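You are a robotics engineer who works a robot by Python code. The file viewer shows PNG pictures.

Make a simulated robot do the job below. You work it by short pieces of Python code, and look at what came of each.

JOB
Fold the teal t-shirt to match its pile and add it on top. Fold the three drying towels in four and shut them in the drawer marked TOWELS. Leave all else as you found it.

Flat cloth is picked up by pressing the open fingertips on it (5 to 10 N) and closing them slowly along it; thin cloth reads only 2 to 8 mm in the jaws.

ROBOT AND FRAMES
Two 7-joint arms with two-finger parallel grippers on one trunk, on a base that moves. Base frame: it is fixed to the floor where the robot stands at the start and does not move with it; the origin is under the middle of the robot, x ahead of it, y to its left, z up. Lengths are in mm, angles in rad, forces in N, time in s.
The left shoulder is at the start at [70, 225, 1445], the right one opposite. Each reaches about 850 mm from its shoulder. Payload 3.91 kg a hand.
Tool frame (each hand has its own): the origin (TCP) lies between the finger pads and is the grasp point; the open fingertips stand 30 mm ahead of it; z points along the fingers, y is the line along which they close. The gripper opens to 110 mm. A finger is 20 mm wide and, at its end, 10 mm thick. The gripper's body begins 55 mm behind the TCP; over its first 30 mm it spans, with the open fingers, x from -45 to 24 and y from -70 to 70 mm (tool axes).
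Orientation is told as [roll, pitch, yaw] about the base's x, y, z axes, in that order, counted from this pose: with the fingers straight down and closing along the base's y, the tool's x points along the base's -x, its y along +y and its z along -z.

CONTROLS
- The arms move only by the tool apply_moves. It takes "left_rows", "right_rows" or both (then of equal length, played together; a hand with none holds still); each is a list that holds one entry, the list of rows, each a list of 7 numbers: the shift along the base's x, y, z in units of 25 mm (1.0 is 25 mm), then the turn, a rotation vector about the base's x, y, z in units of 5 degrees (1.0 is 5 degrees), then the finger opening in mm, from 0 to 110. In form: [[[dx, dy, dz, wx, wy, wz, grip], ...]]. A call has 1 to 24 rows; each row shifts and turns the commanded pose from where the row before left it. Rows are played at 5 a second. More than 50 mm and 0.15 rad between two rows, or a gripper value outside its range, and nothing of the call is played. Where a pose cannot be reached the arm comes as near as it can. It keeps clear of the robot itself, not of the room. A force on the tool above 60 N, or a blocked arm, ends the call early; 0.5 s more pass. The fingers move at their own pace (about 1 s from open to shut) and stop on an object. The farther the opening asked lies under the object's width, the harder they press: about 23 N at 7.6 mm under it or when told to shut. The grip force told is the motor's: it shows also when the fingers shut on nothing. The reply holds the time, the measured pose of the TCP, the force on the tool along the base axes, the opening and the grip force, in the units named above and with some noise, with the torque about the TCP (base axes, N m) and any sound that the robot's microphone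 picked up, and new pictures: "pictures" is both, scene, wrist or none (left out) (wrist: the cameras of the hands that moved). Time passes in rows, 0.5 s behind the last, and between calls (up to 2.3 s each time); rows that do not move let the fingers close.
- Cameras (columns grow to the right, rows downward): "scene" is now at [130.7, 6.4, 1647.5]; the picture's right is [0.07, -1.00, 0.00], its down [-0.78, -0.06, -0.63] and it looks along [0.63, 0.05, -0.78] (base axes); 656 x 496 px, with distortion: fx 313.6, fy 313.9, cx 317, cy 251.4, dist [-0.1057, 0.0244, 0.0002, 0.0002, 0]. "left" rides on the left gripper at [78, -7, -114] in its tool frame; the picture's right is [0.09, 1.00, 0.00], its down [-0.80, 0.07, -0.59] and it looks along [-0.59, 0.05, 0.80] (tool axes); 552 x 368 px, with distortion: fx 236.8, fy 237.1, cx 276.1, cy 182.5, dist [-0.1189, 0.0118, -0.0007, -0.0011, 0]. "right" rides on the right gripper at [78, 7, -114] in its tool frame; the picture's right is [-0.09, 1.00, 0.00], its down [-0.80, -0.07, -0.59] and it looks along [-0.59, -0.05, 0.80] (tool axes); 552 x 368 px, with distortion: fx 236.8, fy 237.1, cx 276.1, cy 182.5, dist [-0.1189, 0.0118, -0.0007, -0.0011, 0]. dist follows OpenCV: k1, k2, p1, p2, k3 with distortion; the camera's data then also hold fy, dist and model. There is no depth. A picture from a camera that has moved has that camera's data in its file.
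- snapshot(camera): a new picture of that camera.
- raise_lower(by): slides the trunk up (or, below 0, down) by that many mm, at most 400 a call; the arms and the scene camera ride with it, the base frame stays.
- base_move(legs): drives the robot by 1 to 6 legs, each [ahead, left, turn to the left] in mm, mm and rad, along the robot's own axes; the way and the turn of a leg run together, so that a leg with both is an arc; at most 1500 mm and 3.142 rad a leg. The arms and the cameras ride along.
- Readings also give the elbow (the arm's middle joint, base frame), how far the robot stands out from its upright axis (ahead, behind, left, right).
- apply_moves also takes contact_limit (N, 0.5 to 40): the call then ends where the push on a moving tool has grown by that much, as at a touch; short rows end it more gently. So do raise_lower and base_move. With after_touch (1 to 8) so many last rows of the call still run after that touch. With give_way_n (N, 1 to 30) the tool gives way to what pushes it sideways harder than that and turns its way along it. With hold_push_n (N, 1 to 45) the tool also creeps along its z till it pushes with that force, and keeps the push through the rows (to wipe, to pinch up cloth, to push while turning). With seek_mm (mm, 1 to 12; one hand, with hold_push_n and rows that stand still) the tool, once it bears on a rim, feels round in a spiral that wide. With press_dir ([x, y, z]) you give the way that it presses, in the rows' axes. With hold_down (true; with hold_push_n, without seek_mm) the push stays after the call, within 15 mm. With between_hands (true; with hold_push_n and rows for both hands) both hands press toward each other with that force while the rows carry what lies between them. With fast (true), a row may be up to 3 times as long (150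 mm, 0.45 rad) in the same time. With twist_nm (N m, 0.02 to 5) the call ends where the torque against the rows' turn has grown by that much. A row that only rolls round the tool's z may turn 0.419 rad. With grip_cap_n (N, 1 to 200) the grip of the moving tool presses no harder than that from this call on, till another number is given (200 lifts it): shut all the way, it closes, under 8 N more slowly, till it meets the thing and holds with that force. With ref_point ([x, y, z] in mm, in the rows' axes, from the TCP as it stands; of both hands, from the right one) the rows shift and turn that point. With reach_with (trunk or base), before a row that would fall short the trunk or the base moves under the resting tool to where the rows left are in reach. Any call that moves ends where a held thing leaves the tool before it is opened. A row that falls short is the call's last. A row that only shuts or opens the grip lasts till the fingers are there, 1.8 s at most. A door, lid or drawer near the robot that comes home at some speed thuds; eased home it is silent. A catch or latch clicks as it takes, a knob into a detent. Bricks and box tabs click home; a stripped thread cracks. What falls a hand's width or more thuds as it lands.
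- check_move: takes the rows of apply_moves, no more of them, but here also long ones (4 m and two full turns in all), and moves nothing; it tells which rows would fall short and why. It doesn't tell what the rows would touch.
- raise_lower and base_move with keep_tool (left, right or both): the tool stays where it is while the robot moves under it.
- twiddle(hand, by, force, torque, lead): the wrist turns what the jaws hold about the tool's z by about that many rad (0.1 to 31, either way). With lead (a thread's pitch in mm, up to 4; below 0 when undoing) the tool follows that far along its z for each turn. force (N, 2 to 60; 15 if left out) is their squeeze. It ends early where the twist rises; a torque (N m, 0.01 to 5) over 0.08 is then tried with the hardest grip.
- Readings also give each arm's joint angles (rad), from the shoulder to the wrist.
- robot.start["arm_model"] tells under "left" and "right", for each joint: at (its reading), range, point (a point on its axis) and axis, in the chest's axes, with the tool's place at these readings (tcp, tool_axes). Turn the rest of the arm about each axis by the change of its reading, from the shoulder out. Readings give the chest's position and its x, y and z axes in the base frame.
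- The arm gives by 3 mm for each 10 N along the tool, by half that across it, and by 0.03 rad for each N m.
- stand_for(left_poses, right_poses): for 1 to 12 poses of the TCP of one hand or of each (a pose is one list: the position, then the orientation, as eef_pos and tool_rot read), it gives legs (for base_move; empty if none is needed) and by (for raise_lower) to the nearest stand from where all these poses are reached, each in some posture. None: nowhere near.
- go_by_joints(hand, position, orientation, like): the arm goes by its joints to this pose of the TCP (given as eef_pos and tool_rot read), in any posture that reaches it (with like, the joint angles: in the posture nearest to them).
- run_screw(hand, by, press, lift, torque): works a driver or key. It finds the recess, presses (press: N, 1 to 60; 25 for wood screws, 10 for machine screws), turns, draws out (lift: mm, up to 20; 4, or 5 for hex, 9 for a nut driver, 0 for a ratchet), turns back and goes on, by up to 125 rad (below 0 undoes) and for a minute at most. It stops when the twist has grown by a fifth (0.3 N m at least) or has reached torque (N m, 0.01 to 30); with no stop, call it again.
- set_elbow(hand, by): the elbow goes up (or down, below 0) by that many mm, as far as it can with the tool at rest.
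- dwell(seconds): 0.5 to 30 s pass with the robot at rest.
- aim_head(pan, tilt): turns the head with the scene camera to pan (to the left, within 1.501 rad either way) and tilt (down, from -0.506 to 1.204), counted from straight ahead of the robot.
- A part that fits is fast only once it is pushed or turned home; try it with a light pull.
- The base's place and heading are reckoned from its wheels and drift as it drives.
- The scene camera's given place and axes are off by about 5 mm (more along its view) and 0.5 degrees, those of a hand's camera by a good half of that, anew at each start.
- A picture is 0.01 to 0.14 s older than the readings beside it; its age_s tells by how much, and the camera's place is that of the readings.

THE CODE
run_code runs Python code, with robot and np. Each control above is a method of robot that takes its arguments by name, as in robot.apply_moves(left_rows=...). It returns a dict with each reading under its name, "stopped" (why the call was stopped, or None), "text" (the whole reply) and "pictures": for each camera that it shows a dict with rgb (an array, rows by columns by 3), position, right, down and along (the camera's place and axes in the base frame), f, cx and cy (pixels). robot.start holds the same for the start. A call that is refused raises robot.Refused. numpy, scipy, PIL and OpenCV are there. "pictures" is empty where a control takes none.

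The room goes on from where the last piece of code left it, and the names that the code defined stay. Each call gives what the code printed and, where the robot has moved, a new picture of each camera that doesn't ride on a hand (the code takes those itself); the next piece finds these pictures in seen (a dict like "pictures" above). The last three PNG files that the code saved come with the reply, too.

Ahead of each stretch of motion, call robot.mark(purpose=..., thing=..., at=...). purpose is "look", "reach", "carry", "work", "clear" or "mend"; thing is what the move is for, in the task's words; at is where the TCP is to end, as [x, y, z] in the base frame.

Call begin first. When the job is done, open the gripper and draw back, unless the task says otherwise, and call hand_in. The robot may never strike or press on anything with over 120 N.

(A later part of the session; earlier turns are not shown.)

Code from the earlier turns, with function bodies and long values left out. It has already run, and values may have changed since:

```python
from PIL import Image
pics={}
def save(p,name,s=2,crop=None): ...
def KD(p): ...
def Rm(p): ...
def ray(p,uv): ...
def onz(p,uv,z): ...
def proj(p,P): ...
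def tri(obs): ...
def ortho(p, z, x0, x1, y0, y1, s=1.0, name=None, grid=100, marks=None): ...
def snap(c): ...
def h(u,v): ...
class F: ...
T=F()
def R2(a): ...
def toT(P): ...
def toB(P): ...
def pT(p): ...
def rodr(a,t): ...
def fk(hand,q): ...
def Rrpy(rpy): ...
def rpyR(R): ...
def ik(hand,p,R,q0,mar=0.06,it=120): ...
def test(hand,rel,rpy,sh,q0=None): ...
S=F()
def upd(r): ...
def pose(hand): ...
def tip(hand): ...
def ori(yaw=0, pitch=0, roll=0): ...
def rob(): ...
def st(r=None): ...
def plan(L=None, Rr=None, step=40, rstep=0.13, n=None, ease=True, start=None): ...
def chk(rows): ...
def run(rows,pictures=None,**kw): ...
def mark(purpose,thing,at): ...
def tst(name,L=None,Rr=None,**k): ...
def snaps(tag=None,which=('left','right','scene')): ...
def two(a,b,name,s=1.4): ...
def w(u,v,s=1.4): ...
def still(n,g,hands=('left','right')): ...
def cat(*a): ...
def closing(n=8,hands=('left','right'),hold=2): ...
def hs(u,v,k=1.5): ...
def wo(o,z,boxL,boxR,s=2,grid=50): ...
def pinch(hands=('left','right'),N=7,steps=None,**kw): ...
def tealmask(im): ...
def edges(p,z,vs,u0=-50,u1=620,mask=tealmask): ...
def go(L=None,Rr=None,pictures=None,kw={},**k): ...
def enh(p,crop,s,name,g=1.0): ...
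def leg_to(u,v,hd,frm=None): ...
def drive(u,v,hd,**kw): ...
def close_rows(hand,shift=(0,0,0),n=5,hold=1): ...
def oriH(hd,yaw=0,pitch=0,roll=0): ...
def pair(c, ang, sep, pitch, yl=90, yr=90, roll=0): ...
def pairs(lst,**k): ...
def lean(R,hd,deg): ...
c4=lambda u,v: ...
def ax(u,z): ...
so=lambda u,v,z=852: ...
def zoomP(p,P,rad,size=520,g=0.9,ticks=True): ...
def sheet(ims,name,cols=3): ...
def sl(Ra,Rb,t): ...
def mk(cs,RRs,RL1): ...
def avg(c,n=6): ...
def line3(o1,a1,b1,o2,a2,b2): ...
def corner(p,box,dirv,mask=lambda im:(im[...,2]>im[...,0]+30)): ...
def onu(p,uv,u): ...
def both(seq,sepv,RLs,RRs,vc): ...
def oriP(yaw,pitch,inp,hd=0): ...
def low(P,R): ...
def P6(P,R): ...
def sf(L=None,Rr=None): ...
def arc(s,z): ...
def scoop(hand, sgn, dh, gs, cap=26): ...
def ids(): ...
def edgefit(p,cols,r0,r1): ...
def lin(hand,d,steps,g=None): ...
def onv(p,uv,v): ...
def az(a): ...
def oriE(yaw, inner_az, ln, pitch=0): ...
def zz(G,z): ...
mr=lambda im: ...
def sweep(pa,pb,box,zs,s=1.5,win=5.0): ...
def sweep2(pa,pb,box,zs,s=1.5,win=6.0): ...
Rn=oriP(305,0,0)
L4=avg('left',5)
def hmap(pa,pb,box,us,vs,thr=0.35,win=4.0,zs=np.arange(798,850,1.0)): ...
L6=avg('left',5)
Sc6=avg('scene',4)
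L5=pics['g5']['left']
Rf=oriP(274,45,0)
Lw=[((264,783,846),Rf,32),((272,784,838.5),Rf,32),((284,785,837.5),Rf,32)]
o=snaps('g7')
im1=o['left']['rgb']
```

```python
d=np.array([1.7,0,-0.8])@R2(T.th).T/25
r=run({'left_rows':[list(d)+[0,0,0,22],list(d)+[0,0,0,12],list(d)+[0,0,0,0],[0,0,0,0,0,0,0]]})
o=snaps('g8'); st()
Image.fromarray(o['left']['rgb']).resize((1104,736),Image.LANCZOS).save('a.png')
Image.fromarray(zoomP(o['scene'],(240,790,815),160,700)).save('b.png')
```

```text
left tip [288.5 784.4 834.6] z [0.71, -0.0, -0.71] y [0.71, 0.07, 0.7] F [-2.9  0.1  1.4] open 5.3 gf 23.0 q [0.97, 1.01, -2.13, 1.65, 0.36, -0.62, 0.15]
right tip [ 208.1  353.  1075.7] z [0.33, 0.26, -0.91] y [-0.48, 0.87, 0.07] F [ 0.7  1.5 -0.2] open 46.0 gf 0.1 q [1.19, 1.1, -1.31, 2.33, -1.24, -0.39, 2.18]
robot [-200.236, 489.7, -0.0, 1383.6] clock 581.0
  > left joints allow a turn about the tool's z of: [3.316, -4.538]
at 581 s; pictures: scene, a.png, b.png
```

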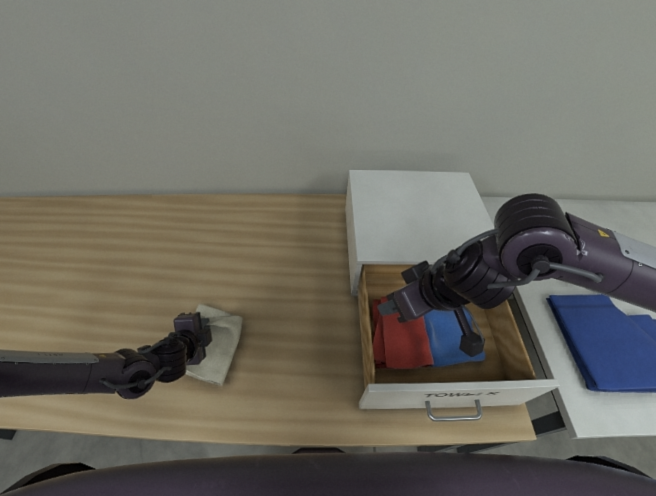

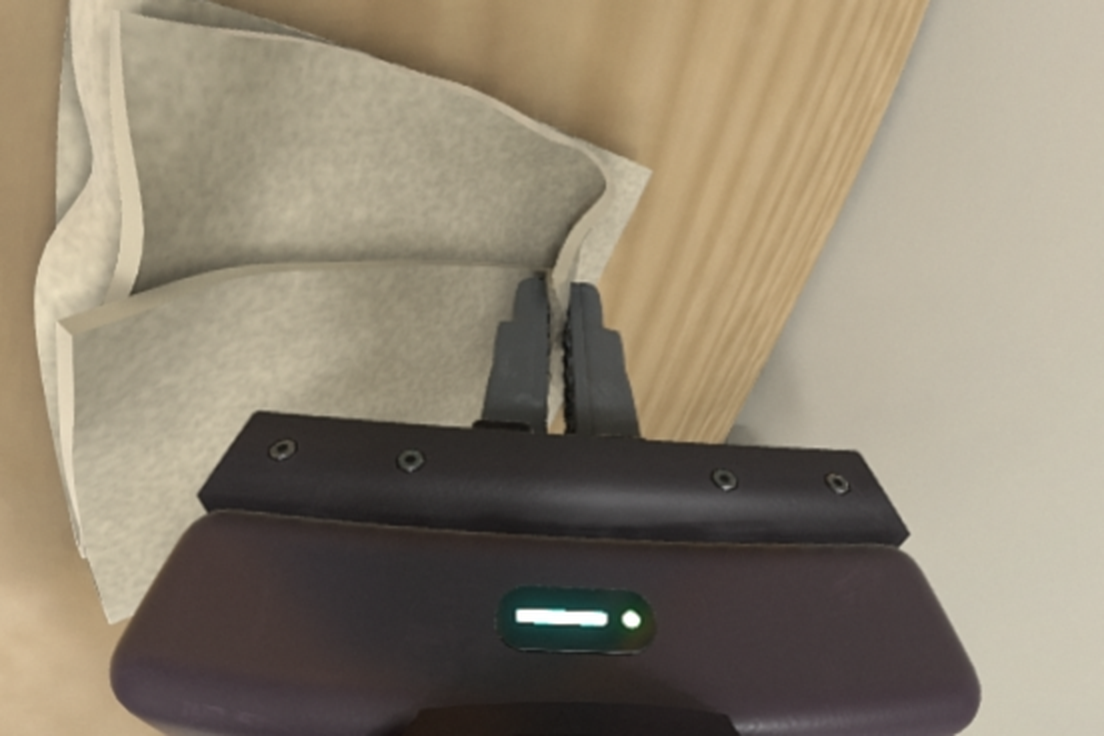

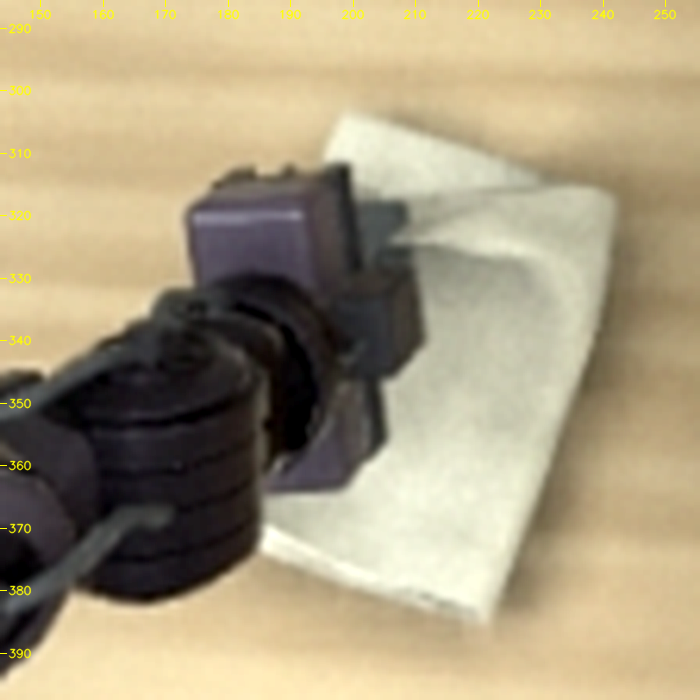

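```python
mark('mend','cream towel',(326,808,872))
Lw=[((298,790,858),oriP(270,28,-3),0),((314,800,873),oriP(263,8,-8),0),((328,809,872),oriP(257,-6,-10),0)]
tst('up',Lw,step=20)
r=go(Lw,step=20,rstep=0.11)
o=snaps('g9'); st()
Image.fromarray(o['left']['rgb']).resize((1104,736),Image.LANCZOS).save('a.png')
Image.fromarray(zoomP(o['scene'],(260,790,815),160,700)).save('b.png')
```

```text
up 9 every row is in reach
left tip [328.5 809.2 872.4] z [-0.09, -0.17, -0.98] y [0.97, -0.22, -0.05] F [ 0.4  0.5 -1.6] open 4.9 gf 22.6 q [1.35, 0.68, -2.02, 0.99, -0.99, 0.35, 0.18]
right tip [ 208.   352.6 1075.7] z [0.33, 0.26, -0.91] y [-0.48, 0.87, 0.07] F [ 0.6  1.9 -0.6] open 46.0 gf 0.0 q [1.19, 1.1, -1.31, 2.34, -1.24, -0.39, 2.19]
robot [-200.236, 489.7, -0.0, 1382.8] clock 583.5
  > left joints allow a turn about the tool's z of: [3.491, -3.142]
at 584 s; pictures: scene, a.png, b.png
```

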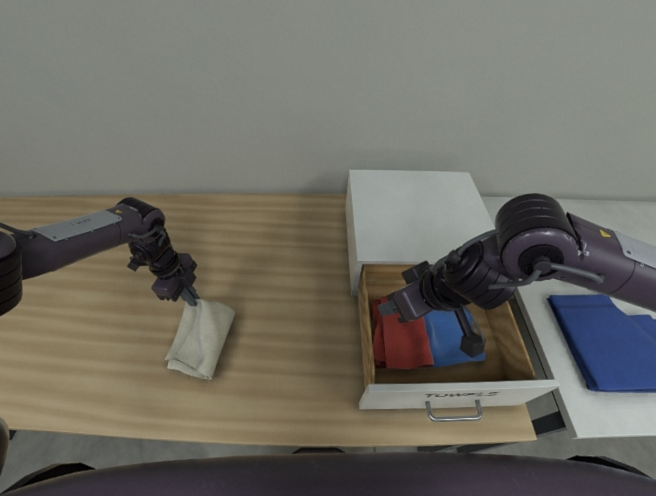

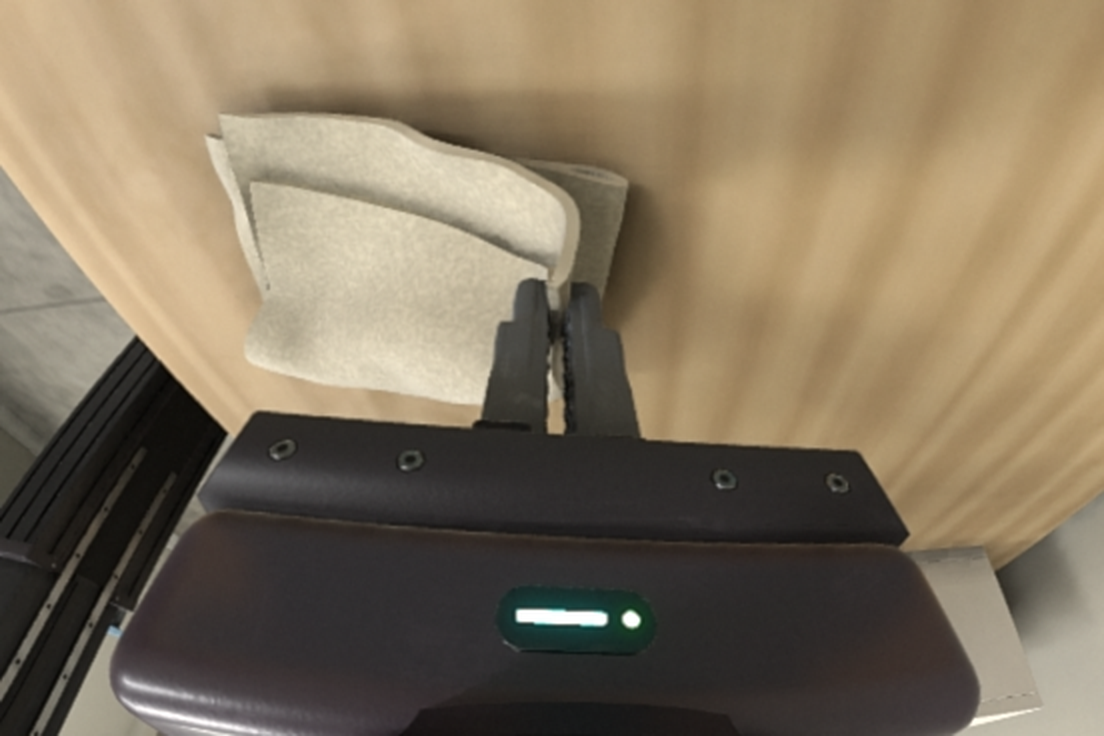

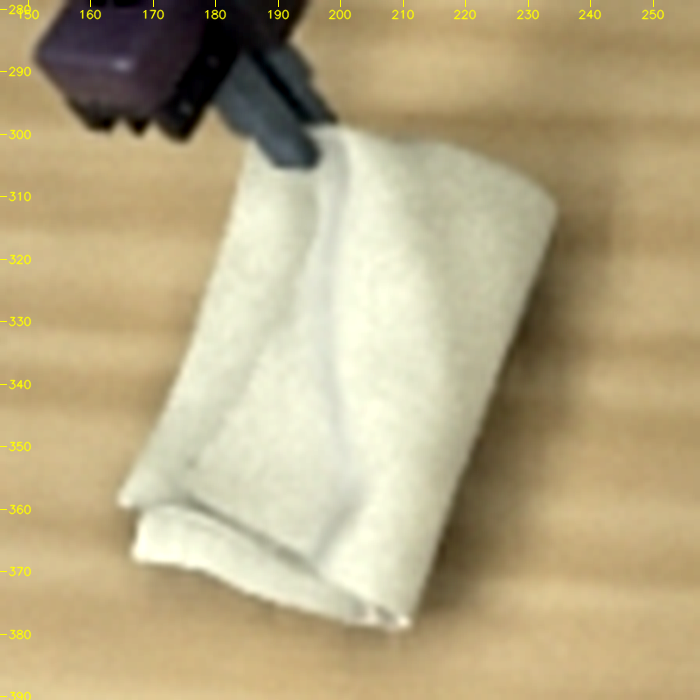

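```python
L9=avg('left',5); Sc9=avg('scene',6)
a=ortho(L9,815,130,390,680,940,2.7,'x1.png',20); b=ortho(Sc9,815,130,390,680,940,2.7,'x2.png',20)
sheet([np.array(Image.open('x1.png')),np.array(Image.open('x2.png'))],'a.png',2)
Image.fromarray(enh(L9,(90,40,330,215),4.5,None)).save('b.png')
Image.fromarray(enh(Sc9,(155,285,245,390),8,None)).save('c.png')
print(L9['position'],Sc9['position'])
```

```text
[351.4 911.  999.9] [ -67.2  489.9 1584.5]
at 584 s; pictures: a.png, b.png, c.png
```

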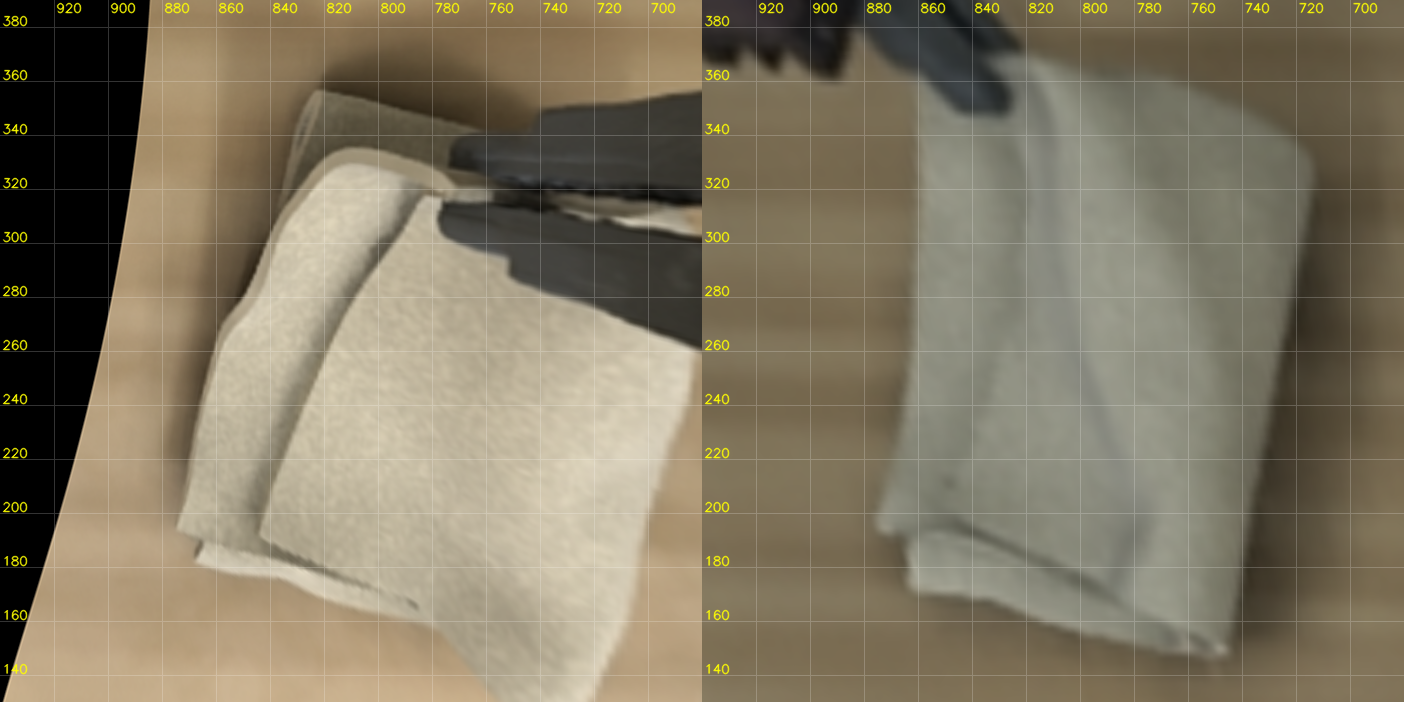

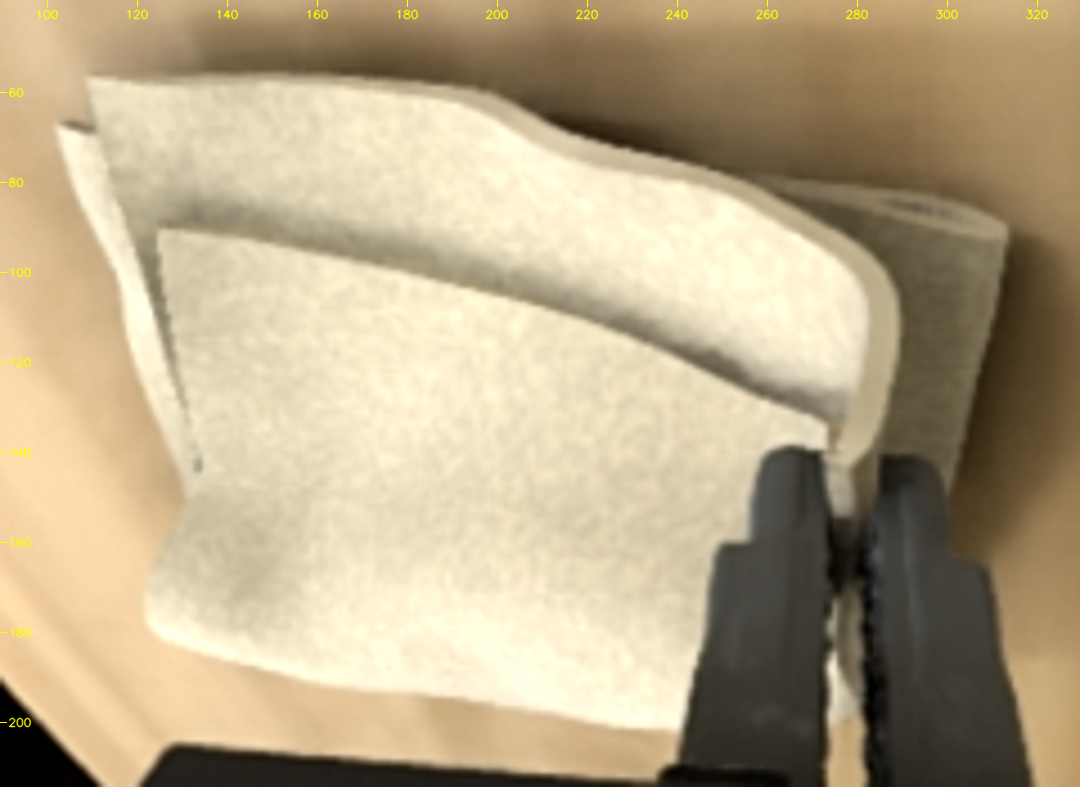

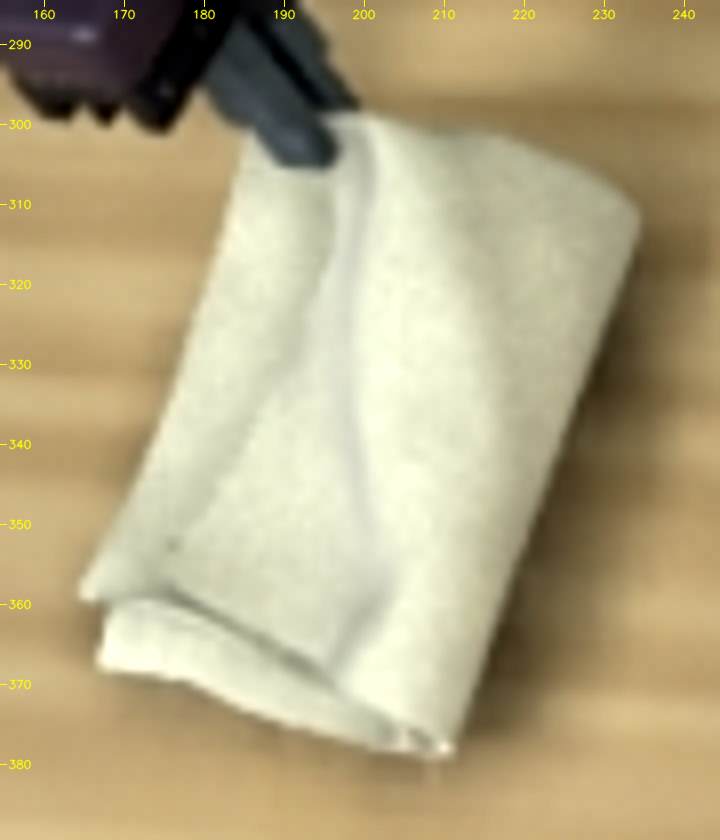

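```python
Rl=oriP(255,-30,-10)
mark('mend','cream towel',(340,812,829))
Lw=[((333,811,851),oriP(256,-18,-10),0),((339,812,829),Rl,0)]
tst('down',Lw,step=16)
r=go(Lw,step=16,rstep=0.1)
r=run(still(1,18,('left',)))
mark('clear','cream towel',(375,850,915))
Lw=[((357,810,838),Rl,18),((378,820,868),oriP(255,-24,-12),18),((370,870,935),oriP(262,-8,-18),24)]
r=go(Lw,step=30)
o=snaps('g10'); st()
L10=avg('left',5); Sc10=avg('scene',6)
Image.fromarray(L10['rgb']).resize((1104,736),Image.LANCZOS).save('a.png')
Image.fromarray(enh(Sc10,(155,285,255,395),8,None)).save('b.png')
```

```text
down 5 left hand would fall short: row 3, 4, 5 (row 3: joint 3 at its end (1 is at the shoulder); short by 8.0 mm and 0.07 rad; the last pose is in reach with the trunk moved by -100.0 mm; with reach_with the robot looks for a place from which the rows are in reach)
Traceback (most recent call last):
  File "code225", line 6, in <module>
    r=go(Lw,step=16,rstep=0.1)
  File "code36", line 4, in go
    if 'every row is in reach' not in t: raise RuntimeError('not run: '+t)
                                         ^^^^^^^^^^^^^^^^^^^^^^^^^^^^^^^^^
RuntimeError: not run: left hand would fall short: row 5, 6 (row 5: the arm is stretched; short by 11.0 mm and 0.087 rad; the last pose is in reach with the trunk moved by -100.0 mm; with reach_with the robot looks for a place from which the rows are in reach)
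at 584 s; pictures: scene
```

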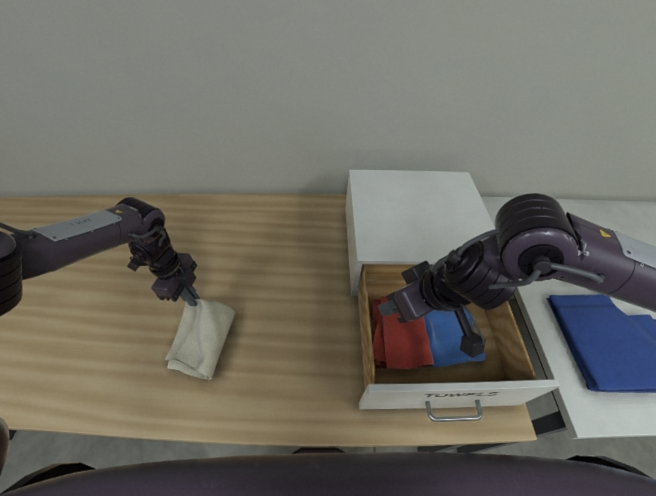

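```python
for pt,ip in[(-20,-10),(-16,-10),(-12,-10),(-20,0),(-16,0),(-12,-3)]:
    Rl=oriP(255,pt,ip)
    tst(str((pt,ip)),[((333,811,851),oriP(256,(pt-6)/2,(ip-10)/2),0),((339,812,829),Rl,0),((355,810,838),Rl,18),((372,820,868),oriP(255,pt+6,-10),18)],step=16)
```

```text
(-20, -10) 8 left hand would fall short: row 5 (row 5: the arm is stretched; short by 16.0 mm and 0.0 rad; another posture of the arm reaches the last pose; with reach_with the robot looks for a place from which the rows are in reach)
(-16, -10) 8 left hand would fall short: row 4, 5 (row 4: joint 3 at its end (1 is at the shoulder); short by 6.0 mm and 0.017 rad; another posture of the arm reaches the last pose; with reach_with the robot looks for a place from which the rows are in reach)
(-12, -10) 8 every row is in reach
(-20, 0) 8 every row is in reach
(-16, 0) 8 left hand would fall short: row 4, 5 (row 4: joint 3 at its end (1 is at the shoulder); short by 6.0 mm and 0.035 rad; another posture of the arm reaches the last pose; with reach_with the robot looks for a place from which the rows are in reach)
(-12, -3) 8 every row is in reach
at 584 s; pictures: scene
```

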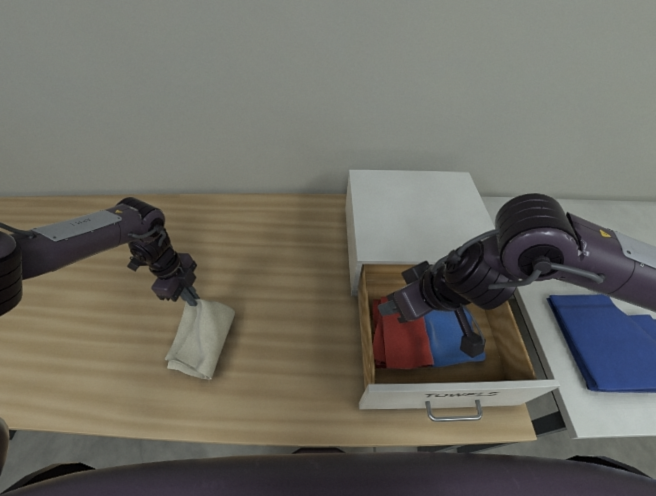

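```python
Rl=oriP(255,-12,-8)
mark('mend','cream towel',(339,812,832))
Lw=[((333,811,852),oriP(256,-9,-9),0),((339,812,832),Rl,0)]
r=go(Lw,step=16,rstep=0.1)
r=run(still(1,22,('left',)))
mark('clear','cream towel',(345,870,935))
Lw=[((353,810,840),Rl,22),((368,818,866),oriP(255,-6,-10),22),((345,870,935),oriP(262,2,-18),24)]
r=go(Lw,step=30)
o=snaps('g10'); st()
L10=avg('left',5); Sc10=avg('scene',6)
Image.fromarray(L10['rgb']).resize((1104,736),Image.LANCZOS).save('a.png')
Image.fromarray(enh(Sc10,(155,285,255,395),8,None)).save('b.png')
```

```text
left tip [344.1 870.2 936. ] z [0.03, -0.31, -0.95] y [0.99, -0.13, 0.08] F [ 1.   0.1 -2.3] open 22.0 gf 0.0 q [1.32, 0.92, -1.74, 1.01, -1.1, 0.37, 0.0]
right tip [ 207.9  353.4 1075.9] z [0.33, 0.25, -0.91] y [-0.48, 0.87, 0.07] F [ 1.2  3.8 -0.6] open 46.0 gf 0.0 q [1.19, 1.1, -1.31, 2.34, -1.24, -0.39, 2.19]
robot [-200.236, 489.7, -0.0, 1382.8] clock 588.4
  > left joints allow a turn about the tool's z of: [3.316, -3.316]
at 588 s; pictures: scene, a.png, b.png
```

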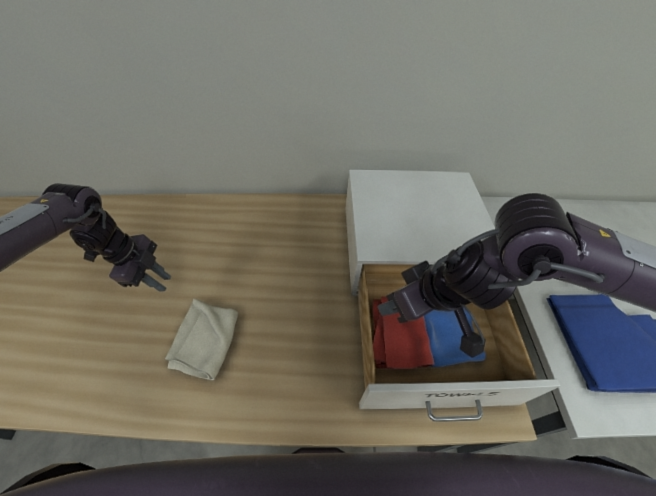

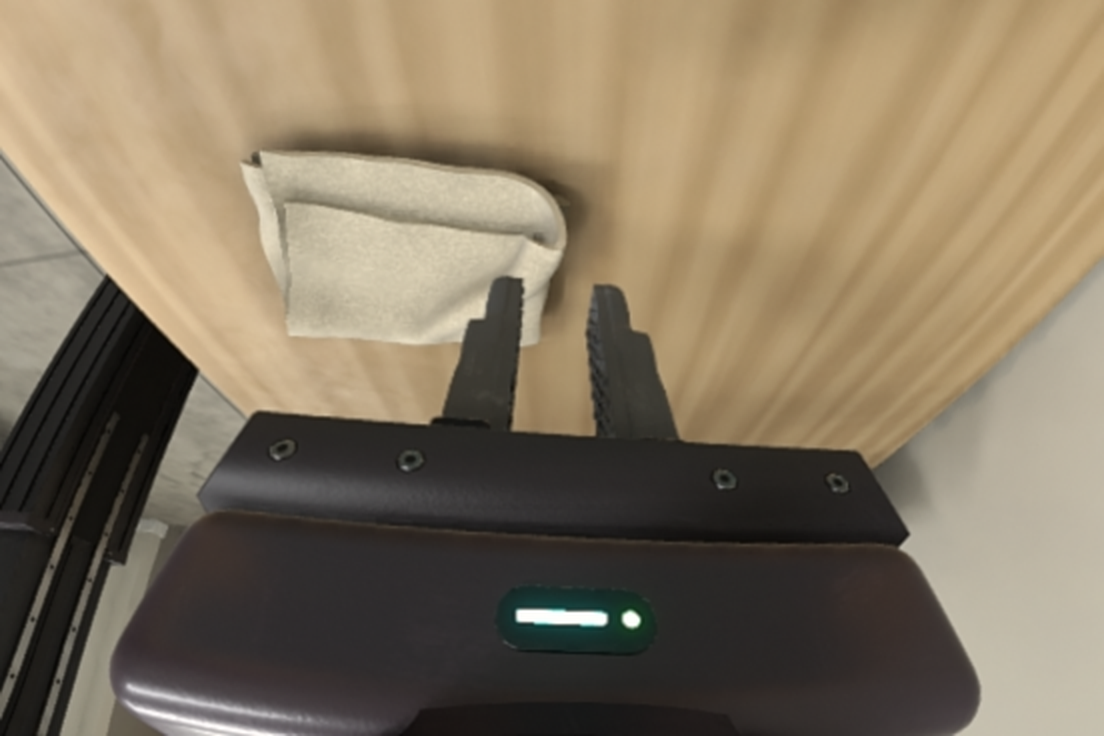

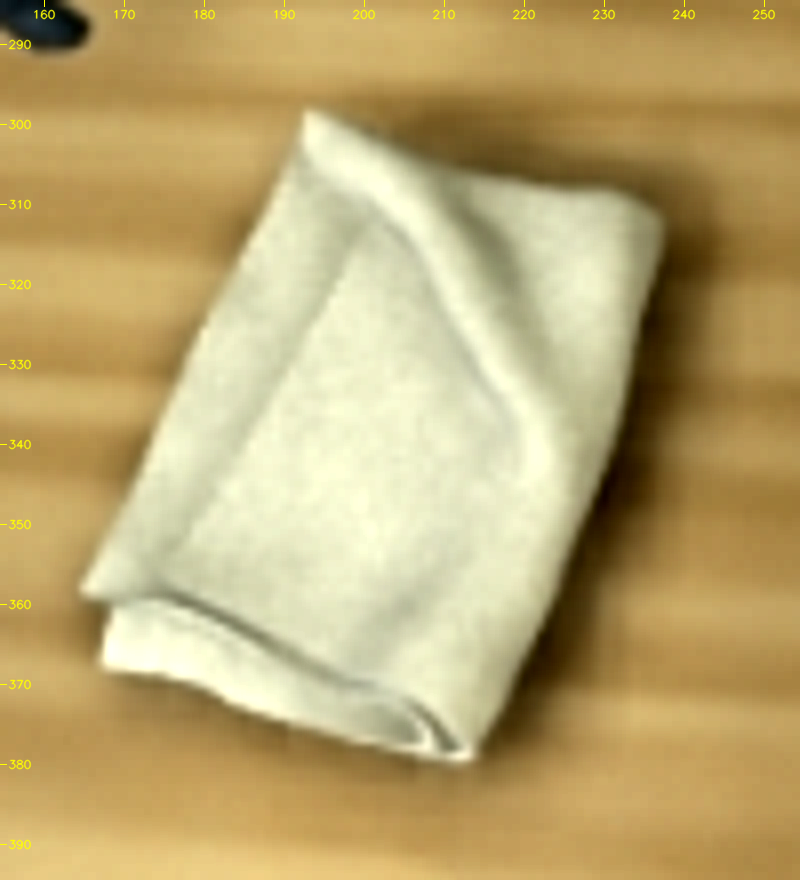

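```python
a=ortho(L10,820,130,390,680,940,2.7,'x1.png',20); b=ortho(Sc10,820,130,390,680,940,2.7,'x2.png',20)
sheet([np.array(Image.open('x1.png')),np.array(Image.open('x2.png'))],'a.png',2)
Image.fromarray(enh(L10,(110,60,300,185),6,None)).save('b.png')
print(L10['position'])
print('closed corner',tri([(L10,(277,125)),(Sc10,(193,298.5))]))
print('inner near',tri([(L10,(129.5,75.5)),(Sc10,(164.6,358.5))]))
print('outer near',tri([(L10,(142.5,101.5)),(Sc10,(174.5,357))]))
print('bottom near',tri([(L10,(121,81.5)),(Sc10,(167,367.5))]))
print('crease near',tri([(L10,(144,167)),(Sc10,(212,375))]))
```

```text
[ 343.8  989.5 1049.4]
closed corner (array([346.8, 822.6, 855.1]), [array([0.2, 0.1]), array([-0.1,  0.1])])
inner near (array([195. , 874.6, 816. ]), [array([-0.5, -0.3]), array([ 0.2, -0.1])])
outer near (array([197.8, 846. , 822.7]), [array([-1.1, -0.5]), array([ 0.4, -0.3])])
bottom near (array([175.5, 865.6, 807.6]), [array([-1.3, -0.6]), array([ 0.5, -0.3])])
crease near (array([151.8, 741.4, 828.6]), [array([0.9, 0.3]), array([-0.4,  0.4])])
at 588 s; pictures: x2.png, a.png, b.png
```

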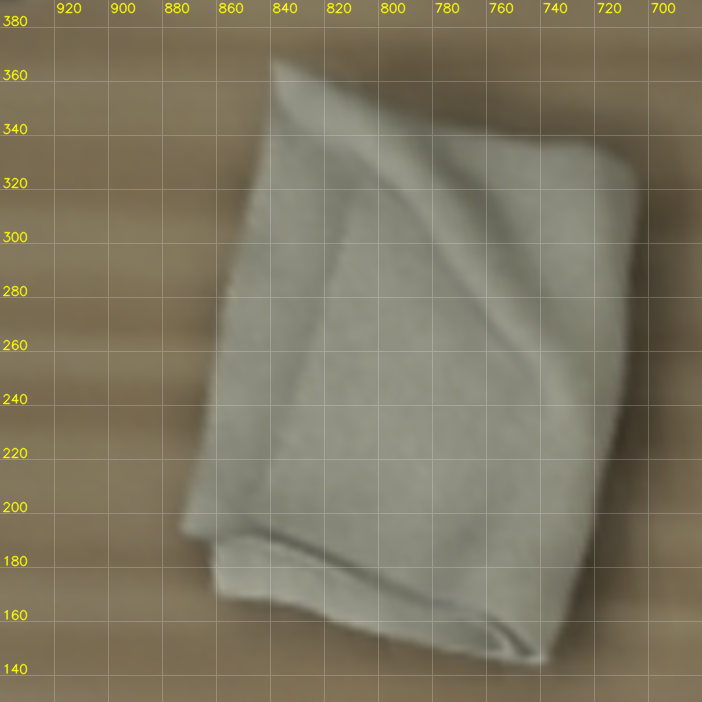

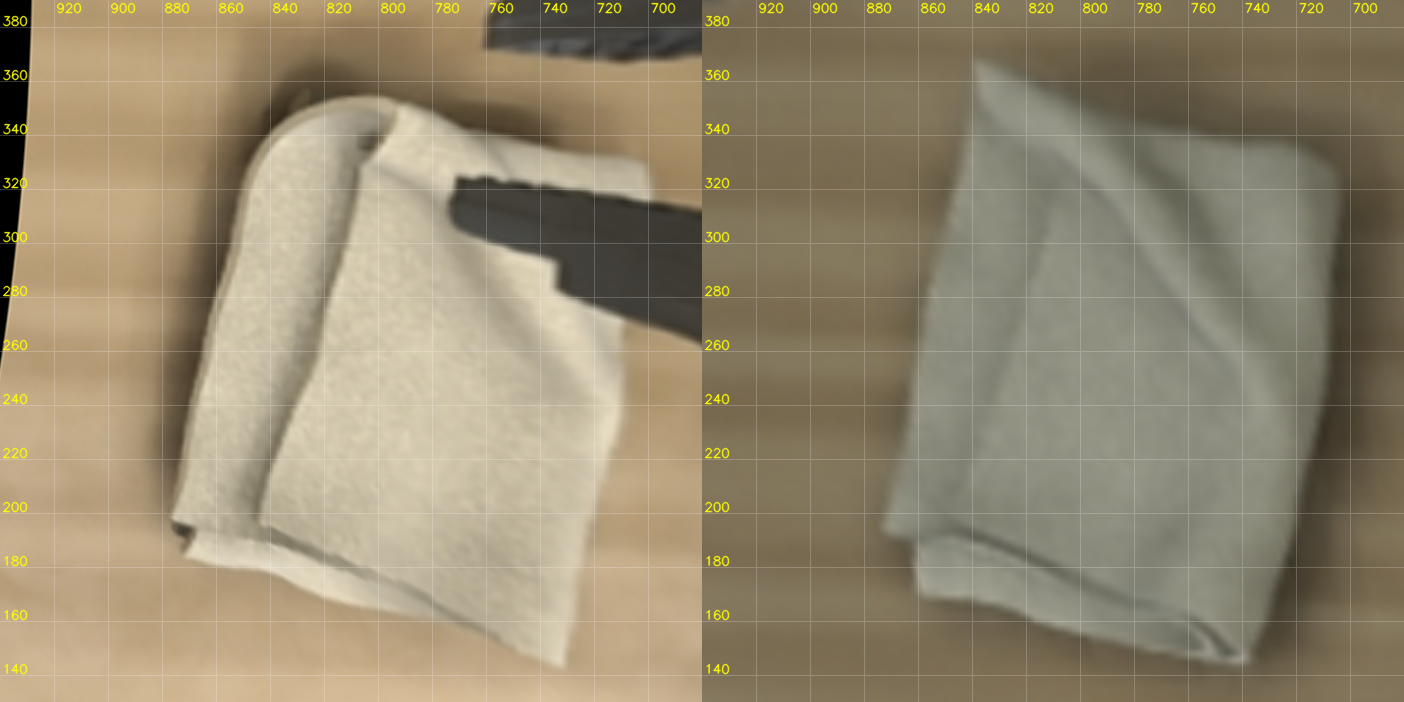

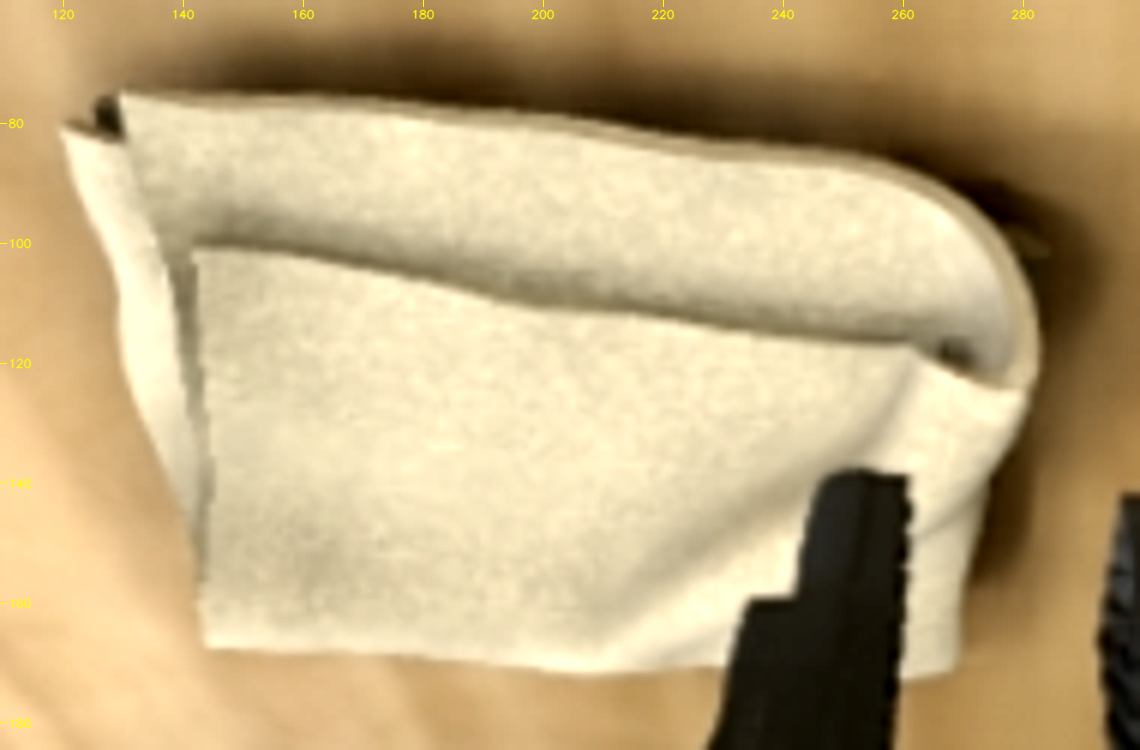

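```python
mark('reach','cream towel',(208,563,1076))
r=drive(-200,700,0)
o=snaps('h0'); Sc=avg('scene',6); Rr_=avg('right',3)
ortho(Sc,820,130,390,680,940,2.7,'a.png',20)
Image.fromarray(Sc['rgb']).resize((1312,992),Image.LANCZOS).save('b.png')
Image.fromarray(Rr_['rgb']).resize((1104,736),Image.LANCZOS).save('c.png')
```

```text
left tip [ 344.2 1081.   935.4] z [0.03, -0.31, -0.95] y [0.99, -0.13, 0.08] F [ 1.   1.8 -1.2] open 22.0 gf 0.2 q [1.32, 0.91, -1.74, 1.01, -1.1, 0.37, 0.0]
right tip [ 207.7  564.4 1075.8] z [0.33, 0.25, -0.91] y [-0.48, 0.87, 0.07] F [ 1.9  1.5 -0.5] open 46.0 gf 0.1 q [1.19, 1.1, -1.31, 2.34, -1.24, -0.39, 2.19]
robot [-201.151, 701.628, -0.004, 1382.8] clock 590.8
at 591 s; pictures: scene, a.png, b.png, c.png
```

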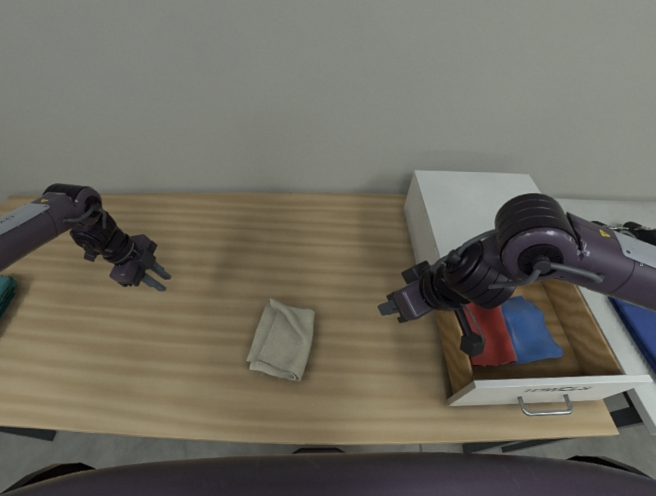

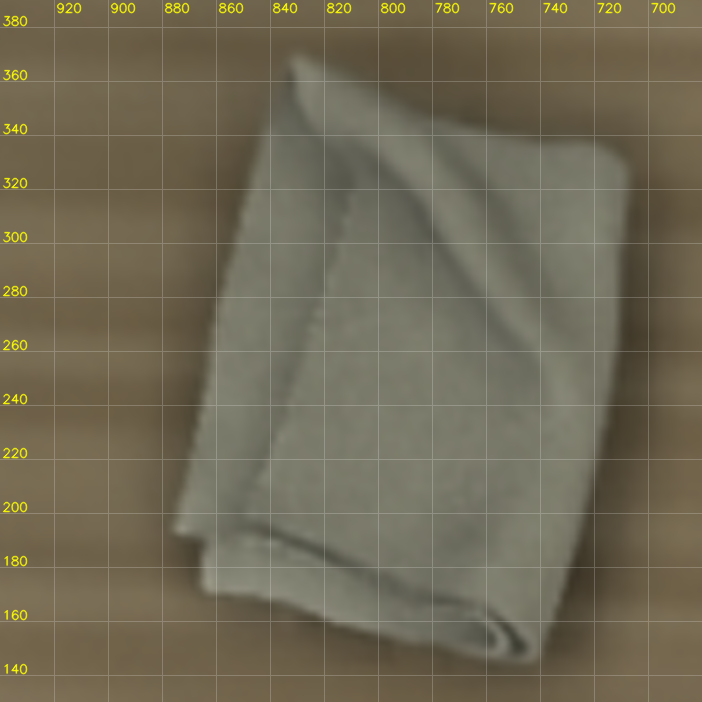

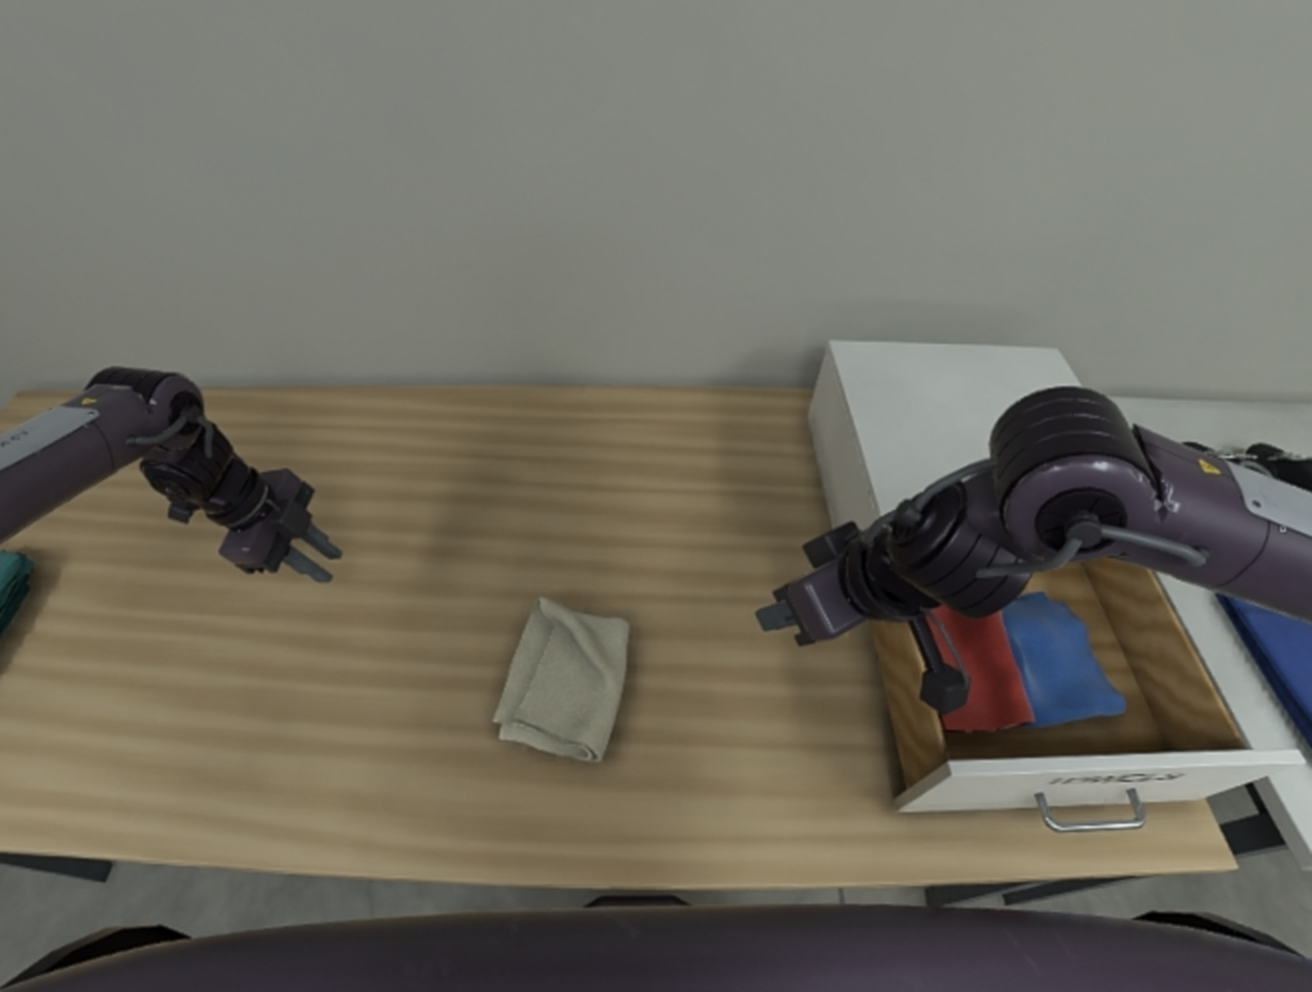

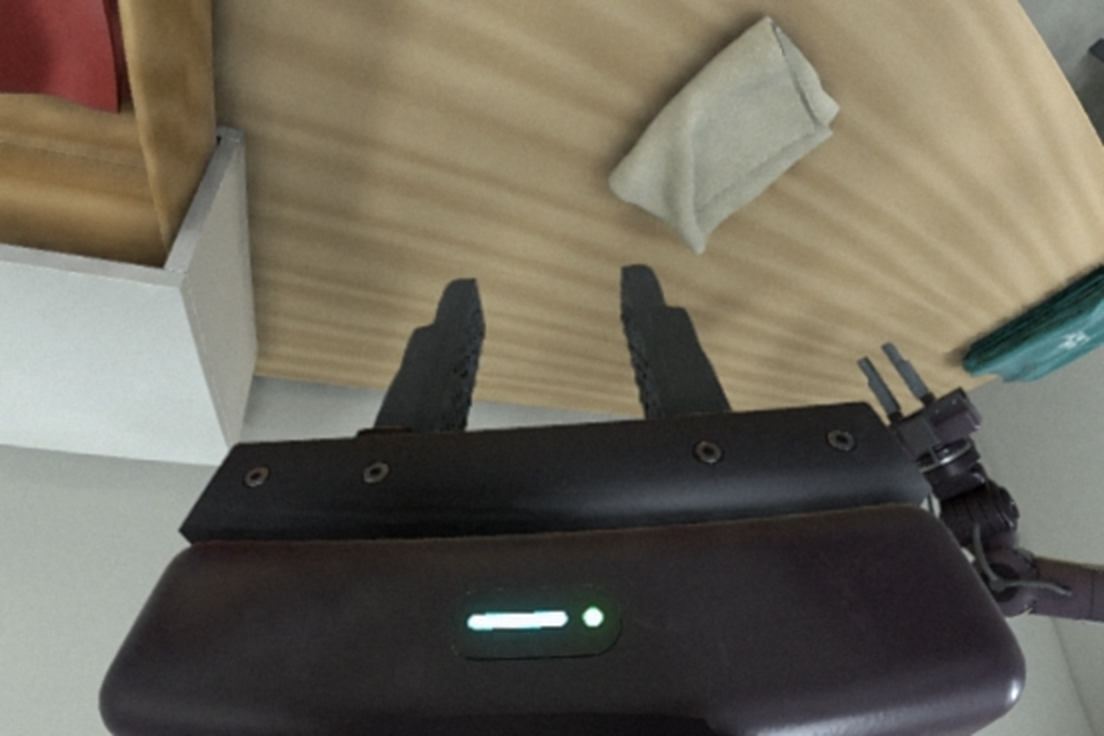

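```python
Rc=oriP(0,3,11,-12)
mark('reach','cream towel',(240,738,816))
Rw=[((232,690,925),oriP(6,8,12,-8),56),((239,733,858),Rc,56)]
tst('in',None,Rw+[((240.5,738,816),Rc,56),((240.5,752,808),oriP(0,3,27,-12),0),((240,720,860),oriP(0,4,27,-8),0)])
r=go(None,Rw)
o=snaps('h1'); st(); R1=avg('right',4)
ortho(R1,818,130,390,660,920,2.7,'a.png',20)
Image.fromarray(R1['rgb']).resize((1104,736),Image.LANCZOS).save('b.png')
```

```text
in 13 every row is in reach
left tip [ 344.4 1080.2  935.8] z [0.03, -0.31, -0.95] y [0.99, -0.13, 0.07] F [ 1.2  2.7 -0.4] open 22.0 gf 0.0 q [1.32, 0.92, -1.74, 1.02, -1.1, 0.36, 0.0]
right tip [239.2 732.4 857.3] z [0.09, 0.18, -0.98] y [0.19, 0.96, 0.19] F [ 0.3  1.2 -0.5] open 54.0 gf 0.0 q [0.92, 0.27, -1.48, 1.36, -1.08, -0.56, 2.62]
robot [-201.25, 701.643, -0.004, 1382.6] clock 593.0
  > right joints allow a turn about the tool's z of: [2.269, -6.283]
at 593 s; pictures: scene, a.png, b.png
```

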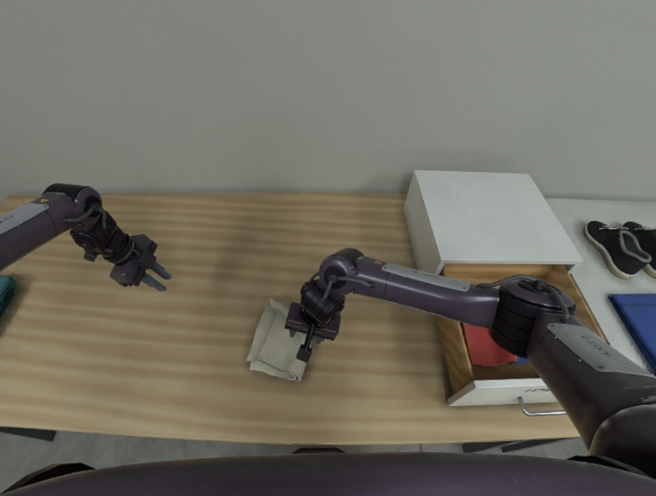

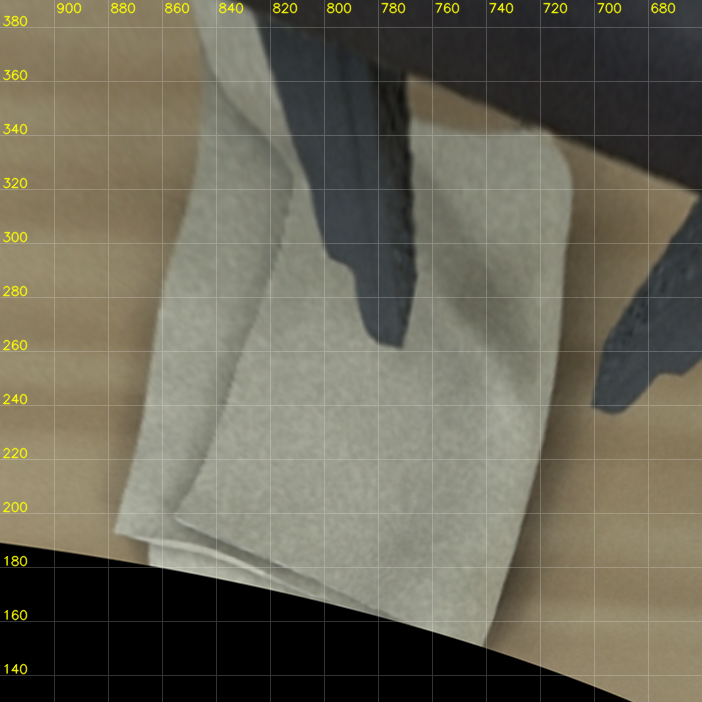

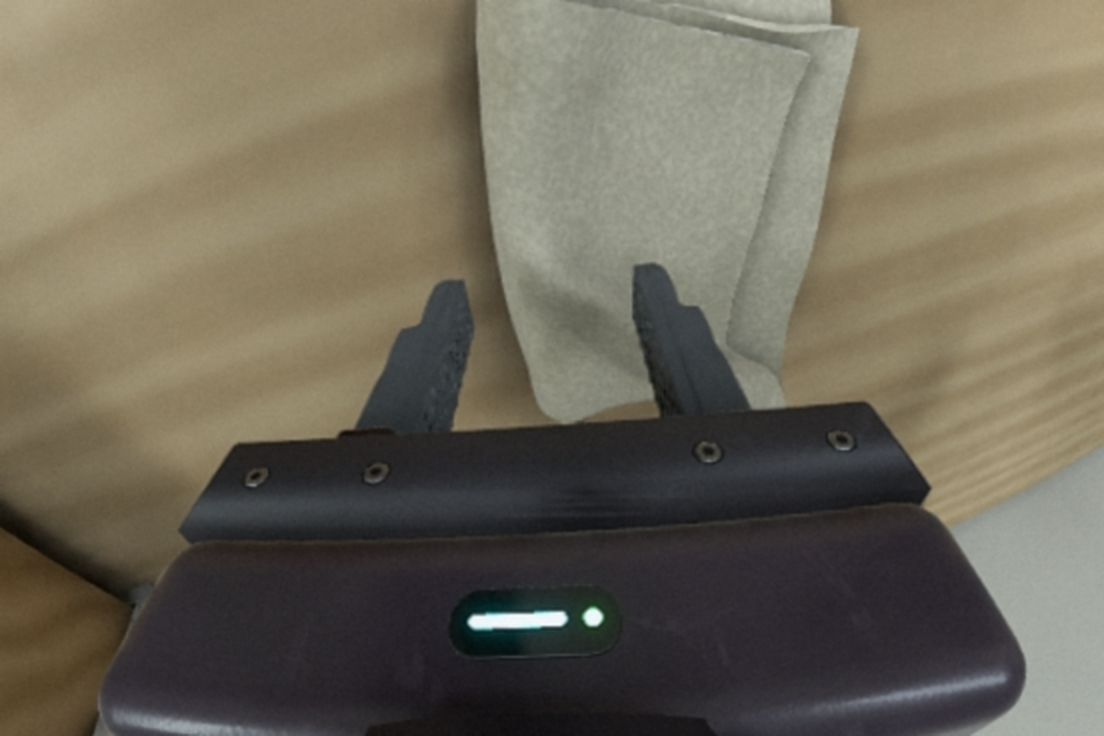

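```python
S.g['right']=54
r=go(None,[((240.5,738,816),Rc,54)],step=22)
r=run(still(5,None,('right',)),hold_push_n=6,press_dir=[0,0,-1]); st()
r=run(scoop('right',1,12.5,[46,38,30,22,14,0,0]),hold_push_n=6,press_dir=[0,0,-1]); st()
o=snaps('h2')
Image.fromarray(o['right']['rgb']).resize((1104,736),Image.LANCZOS).save('a.png')
Image.fromarray(zoomP(o['scene'],(250,780,815),160,700)).save('b.png')
Image.fromarray(zoomP(o['left'],(250,780,815),140,700)).save('c.png')
```

```text
left tip [ 344.3 1080.3  935.7] z [0.03, -0.31, -0.95] y [0.99, -0.13, 0.07] F [ 1.5  2.6 -0.4] open 22.0 gf 0.0 q [1.32, 0.92, -1.74, 1.02, -1.1, 0.36, 0.0]
right tip [240.6 736.3 809.1] z [0.09, 0.18, -0.98] y [0.2, 0.96, 0.19] F [-0.2 -0.1  2.3] open 54.0 gf 0.0 q [0.88, 0.21, -1.54, 1.2, -0.94, -0.51, 2.52]
robot [-201.25, 701.643, -0.004, 1382.2] clock 596.0
  > right joints allow a turn about the tool's z of: [2.269, -6.283]
left tip [ 344.3 1080.1  935.6] z [0.03, -0.31, -0.95] y [0.99, -0.13, 0.07] F [ 1.9  3.1 -0.2] open 22.0 gf 0.0 q [1.32, 0.92, -1.74, 1.01, -1.1, 0.36, 0.0]
right tip [244.8 756.  809.6] z [0.14, 0.42, -0.9] y [0.18, 0.88, 0.44] F [ 1.6 -0.9  5.2] open 12.9 gf 21.5 q [0.8, 0.34, -1.52, 1.29, -0.66, -0.36, 2.36]
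robot [-201.151, 701.628, -0.004, 1382.2] clock 598.0
  > right joints allow a turn about the tool's z of: [1.92, -6.109]
at 598 s; pictures: scene, a.png, b.png, c.png
```

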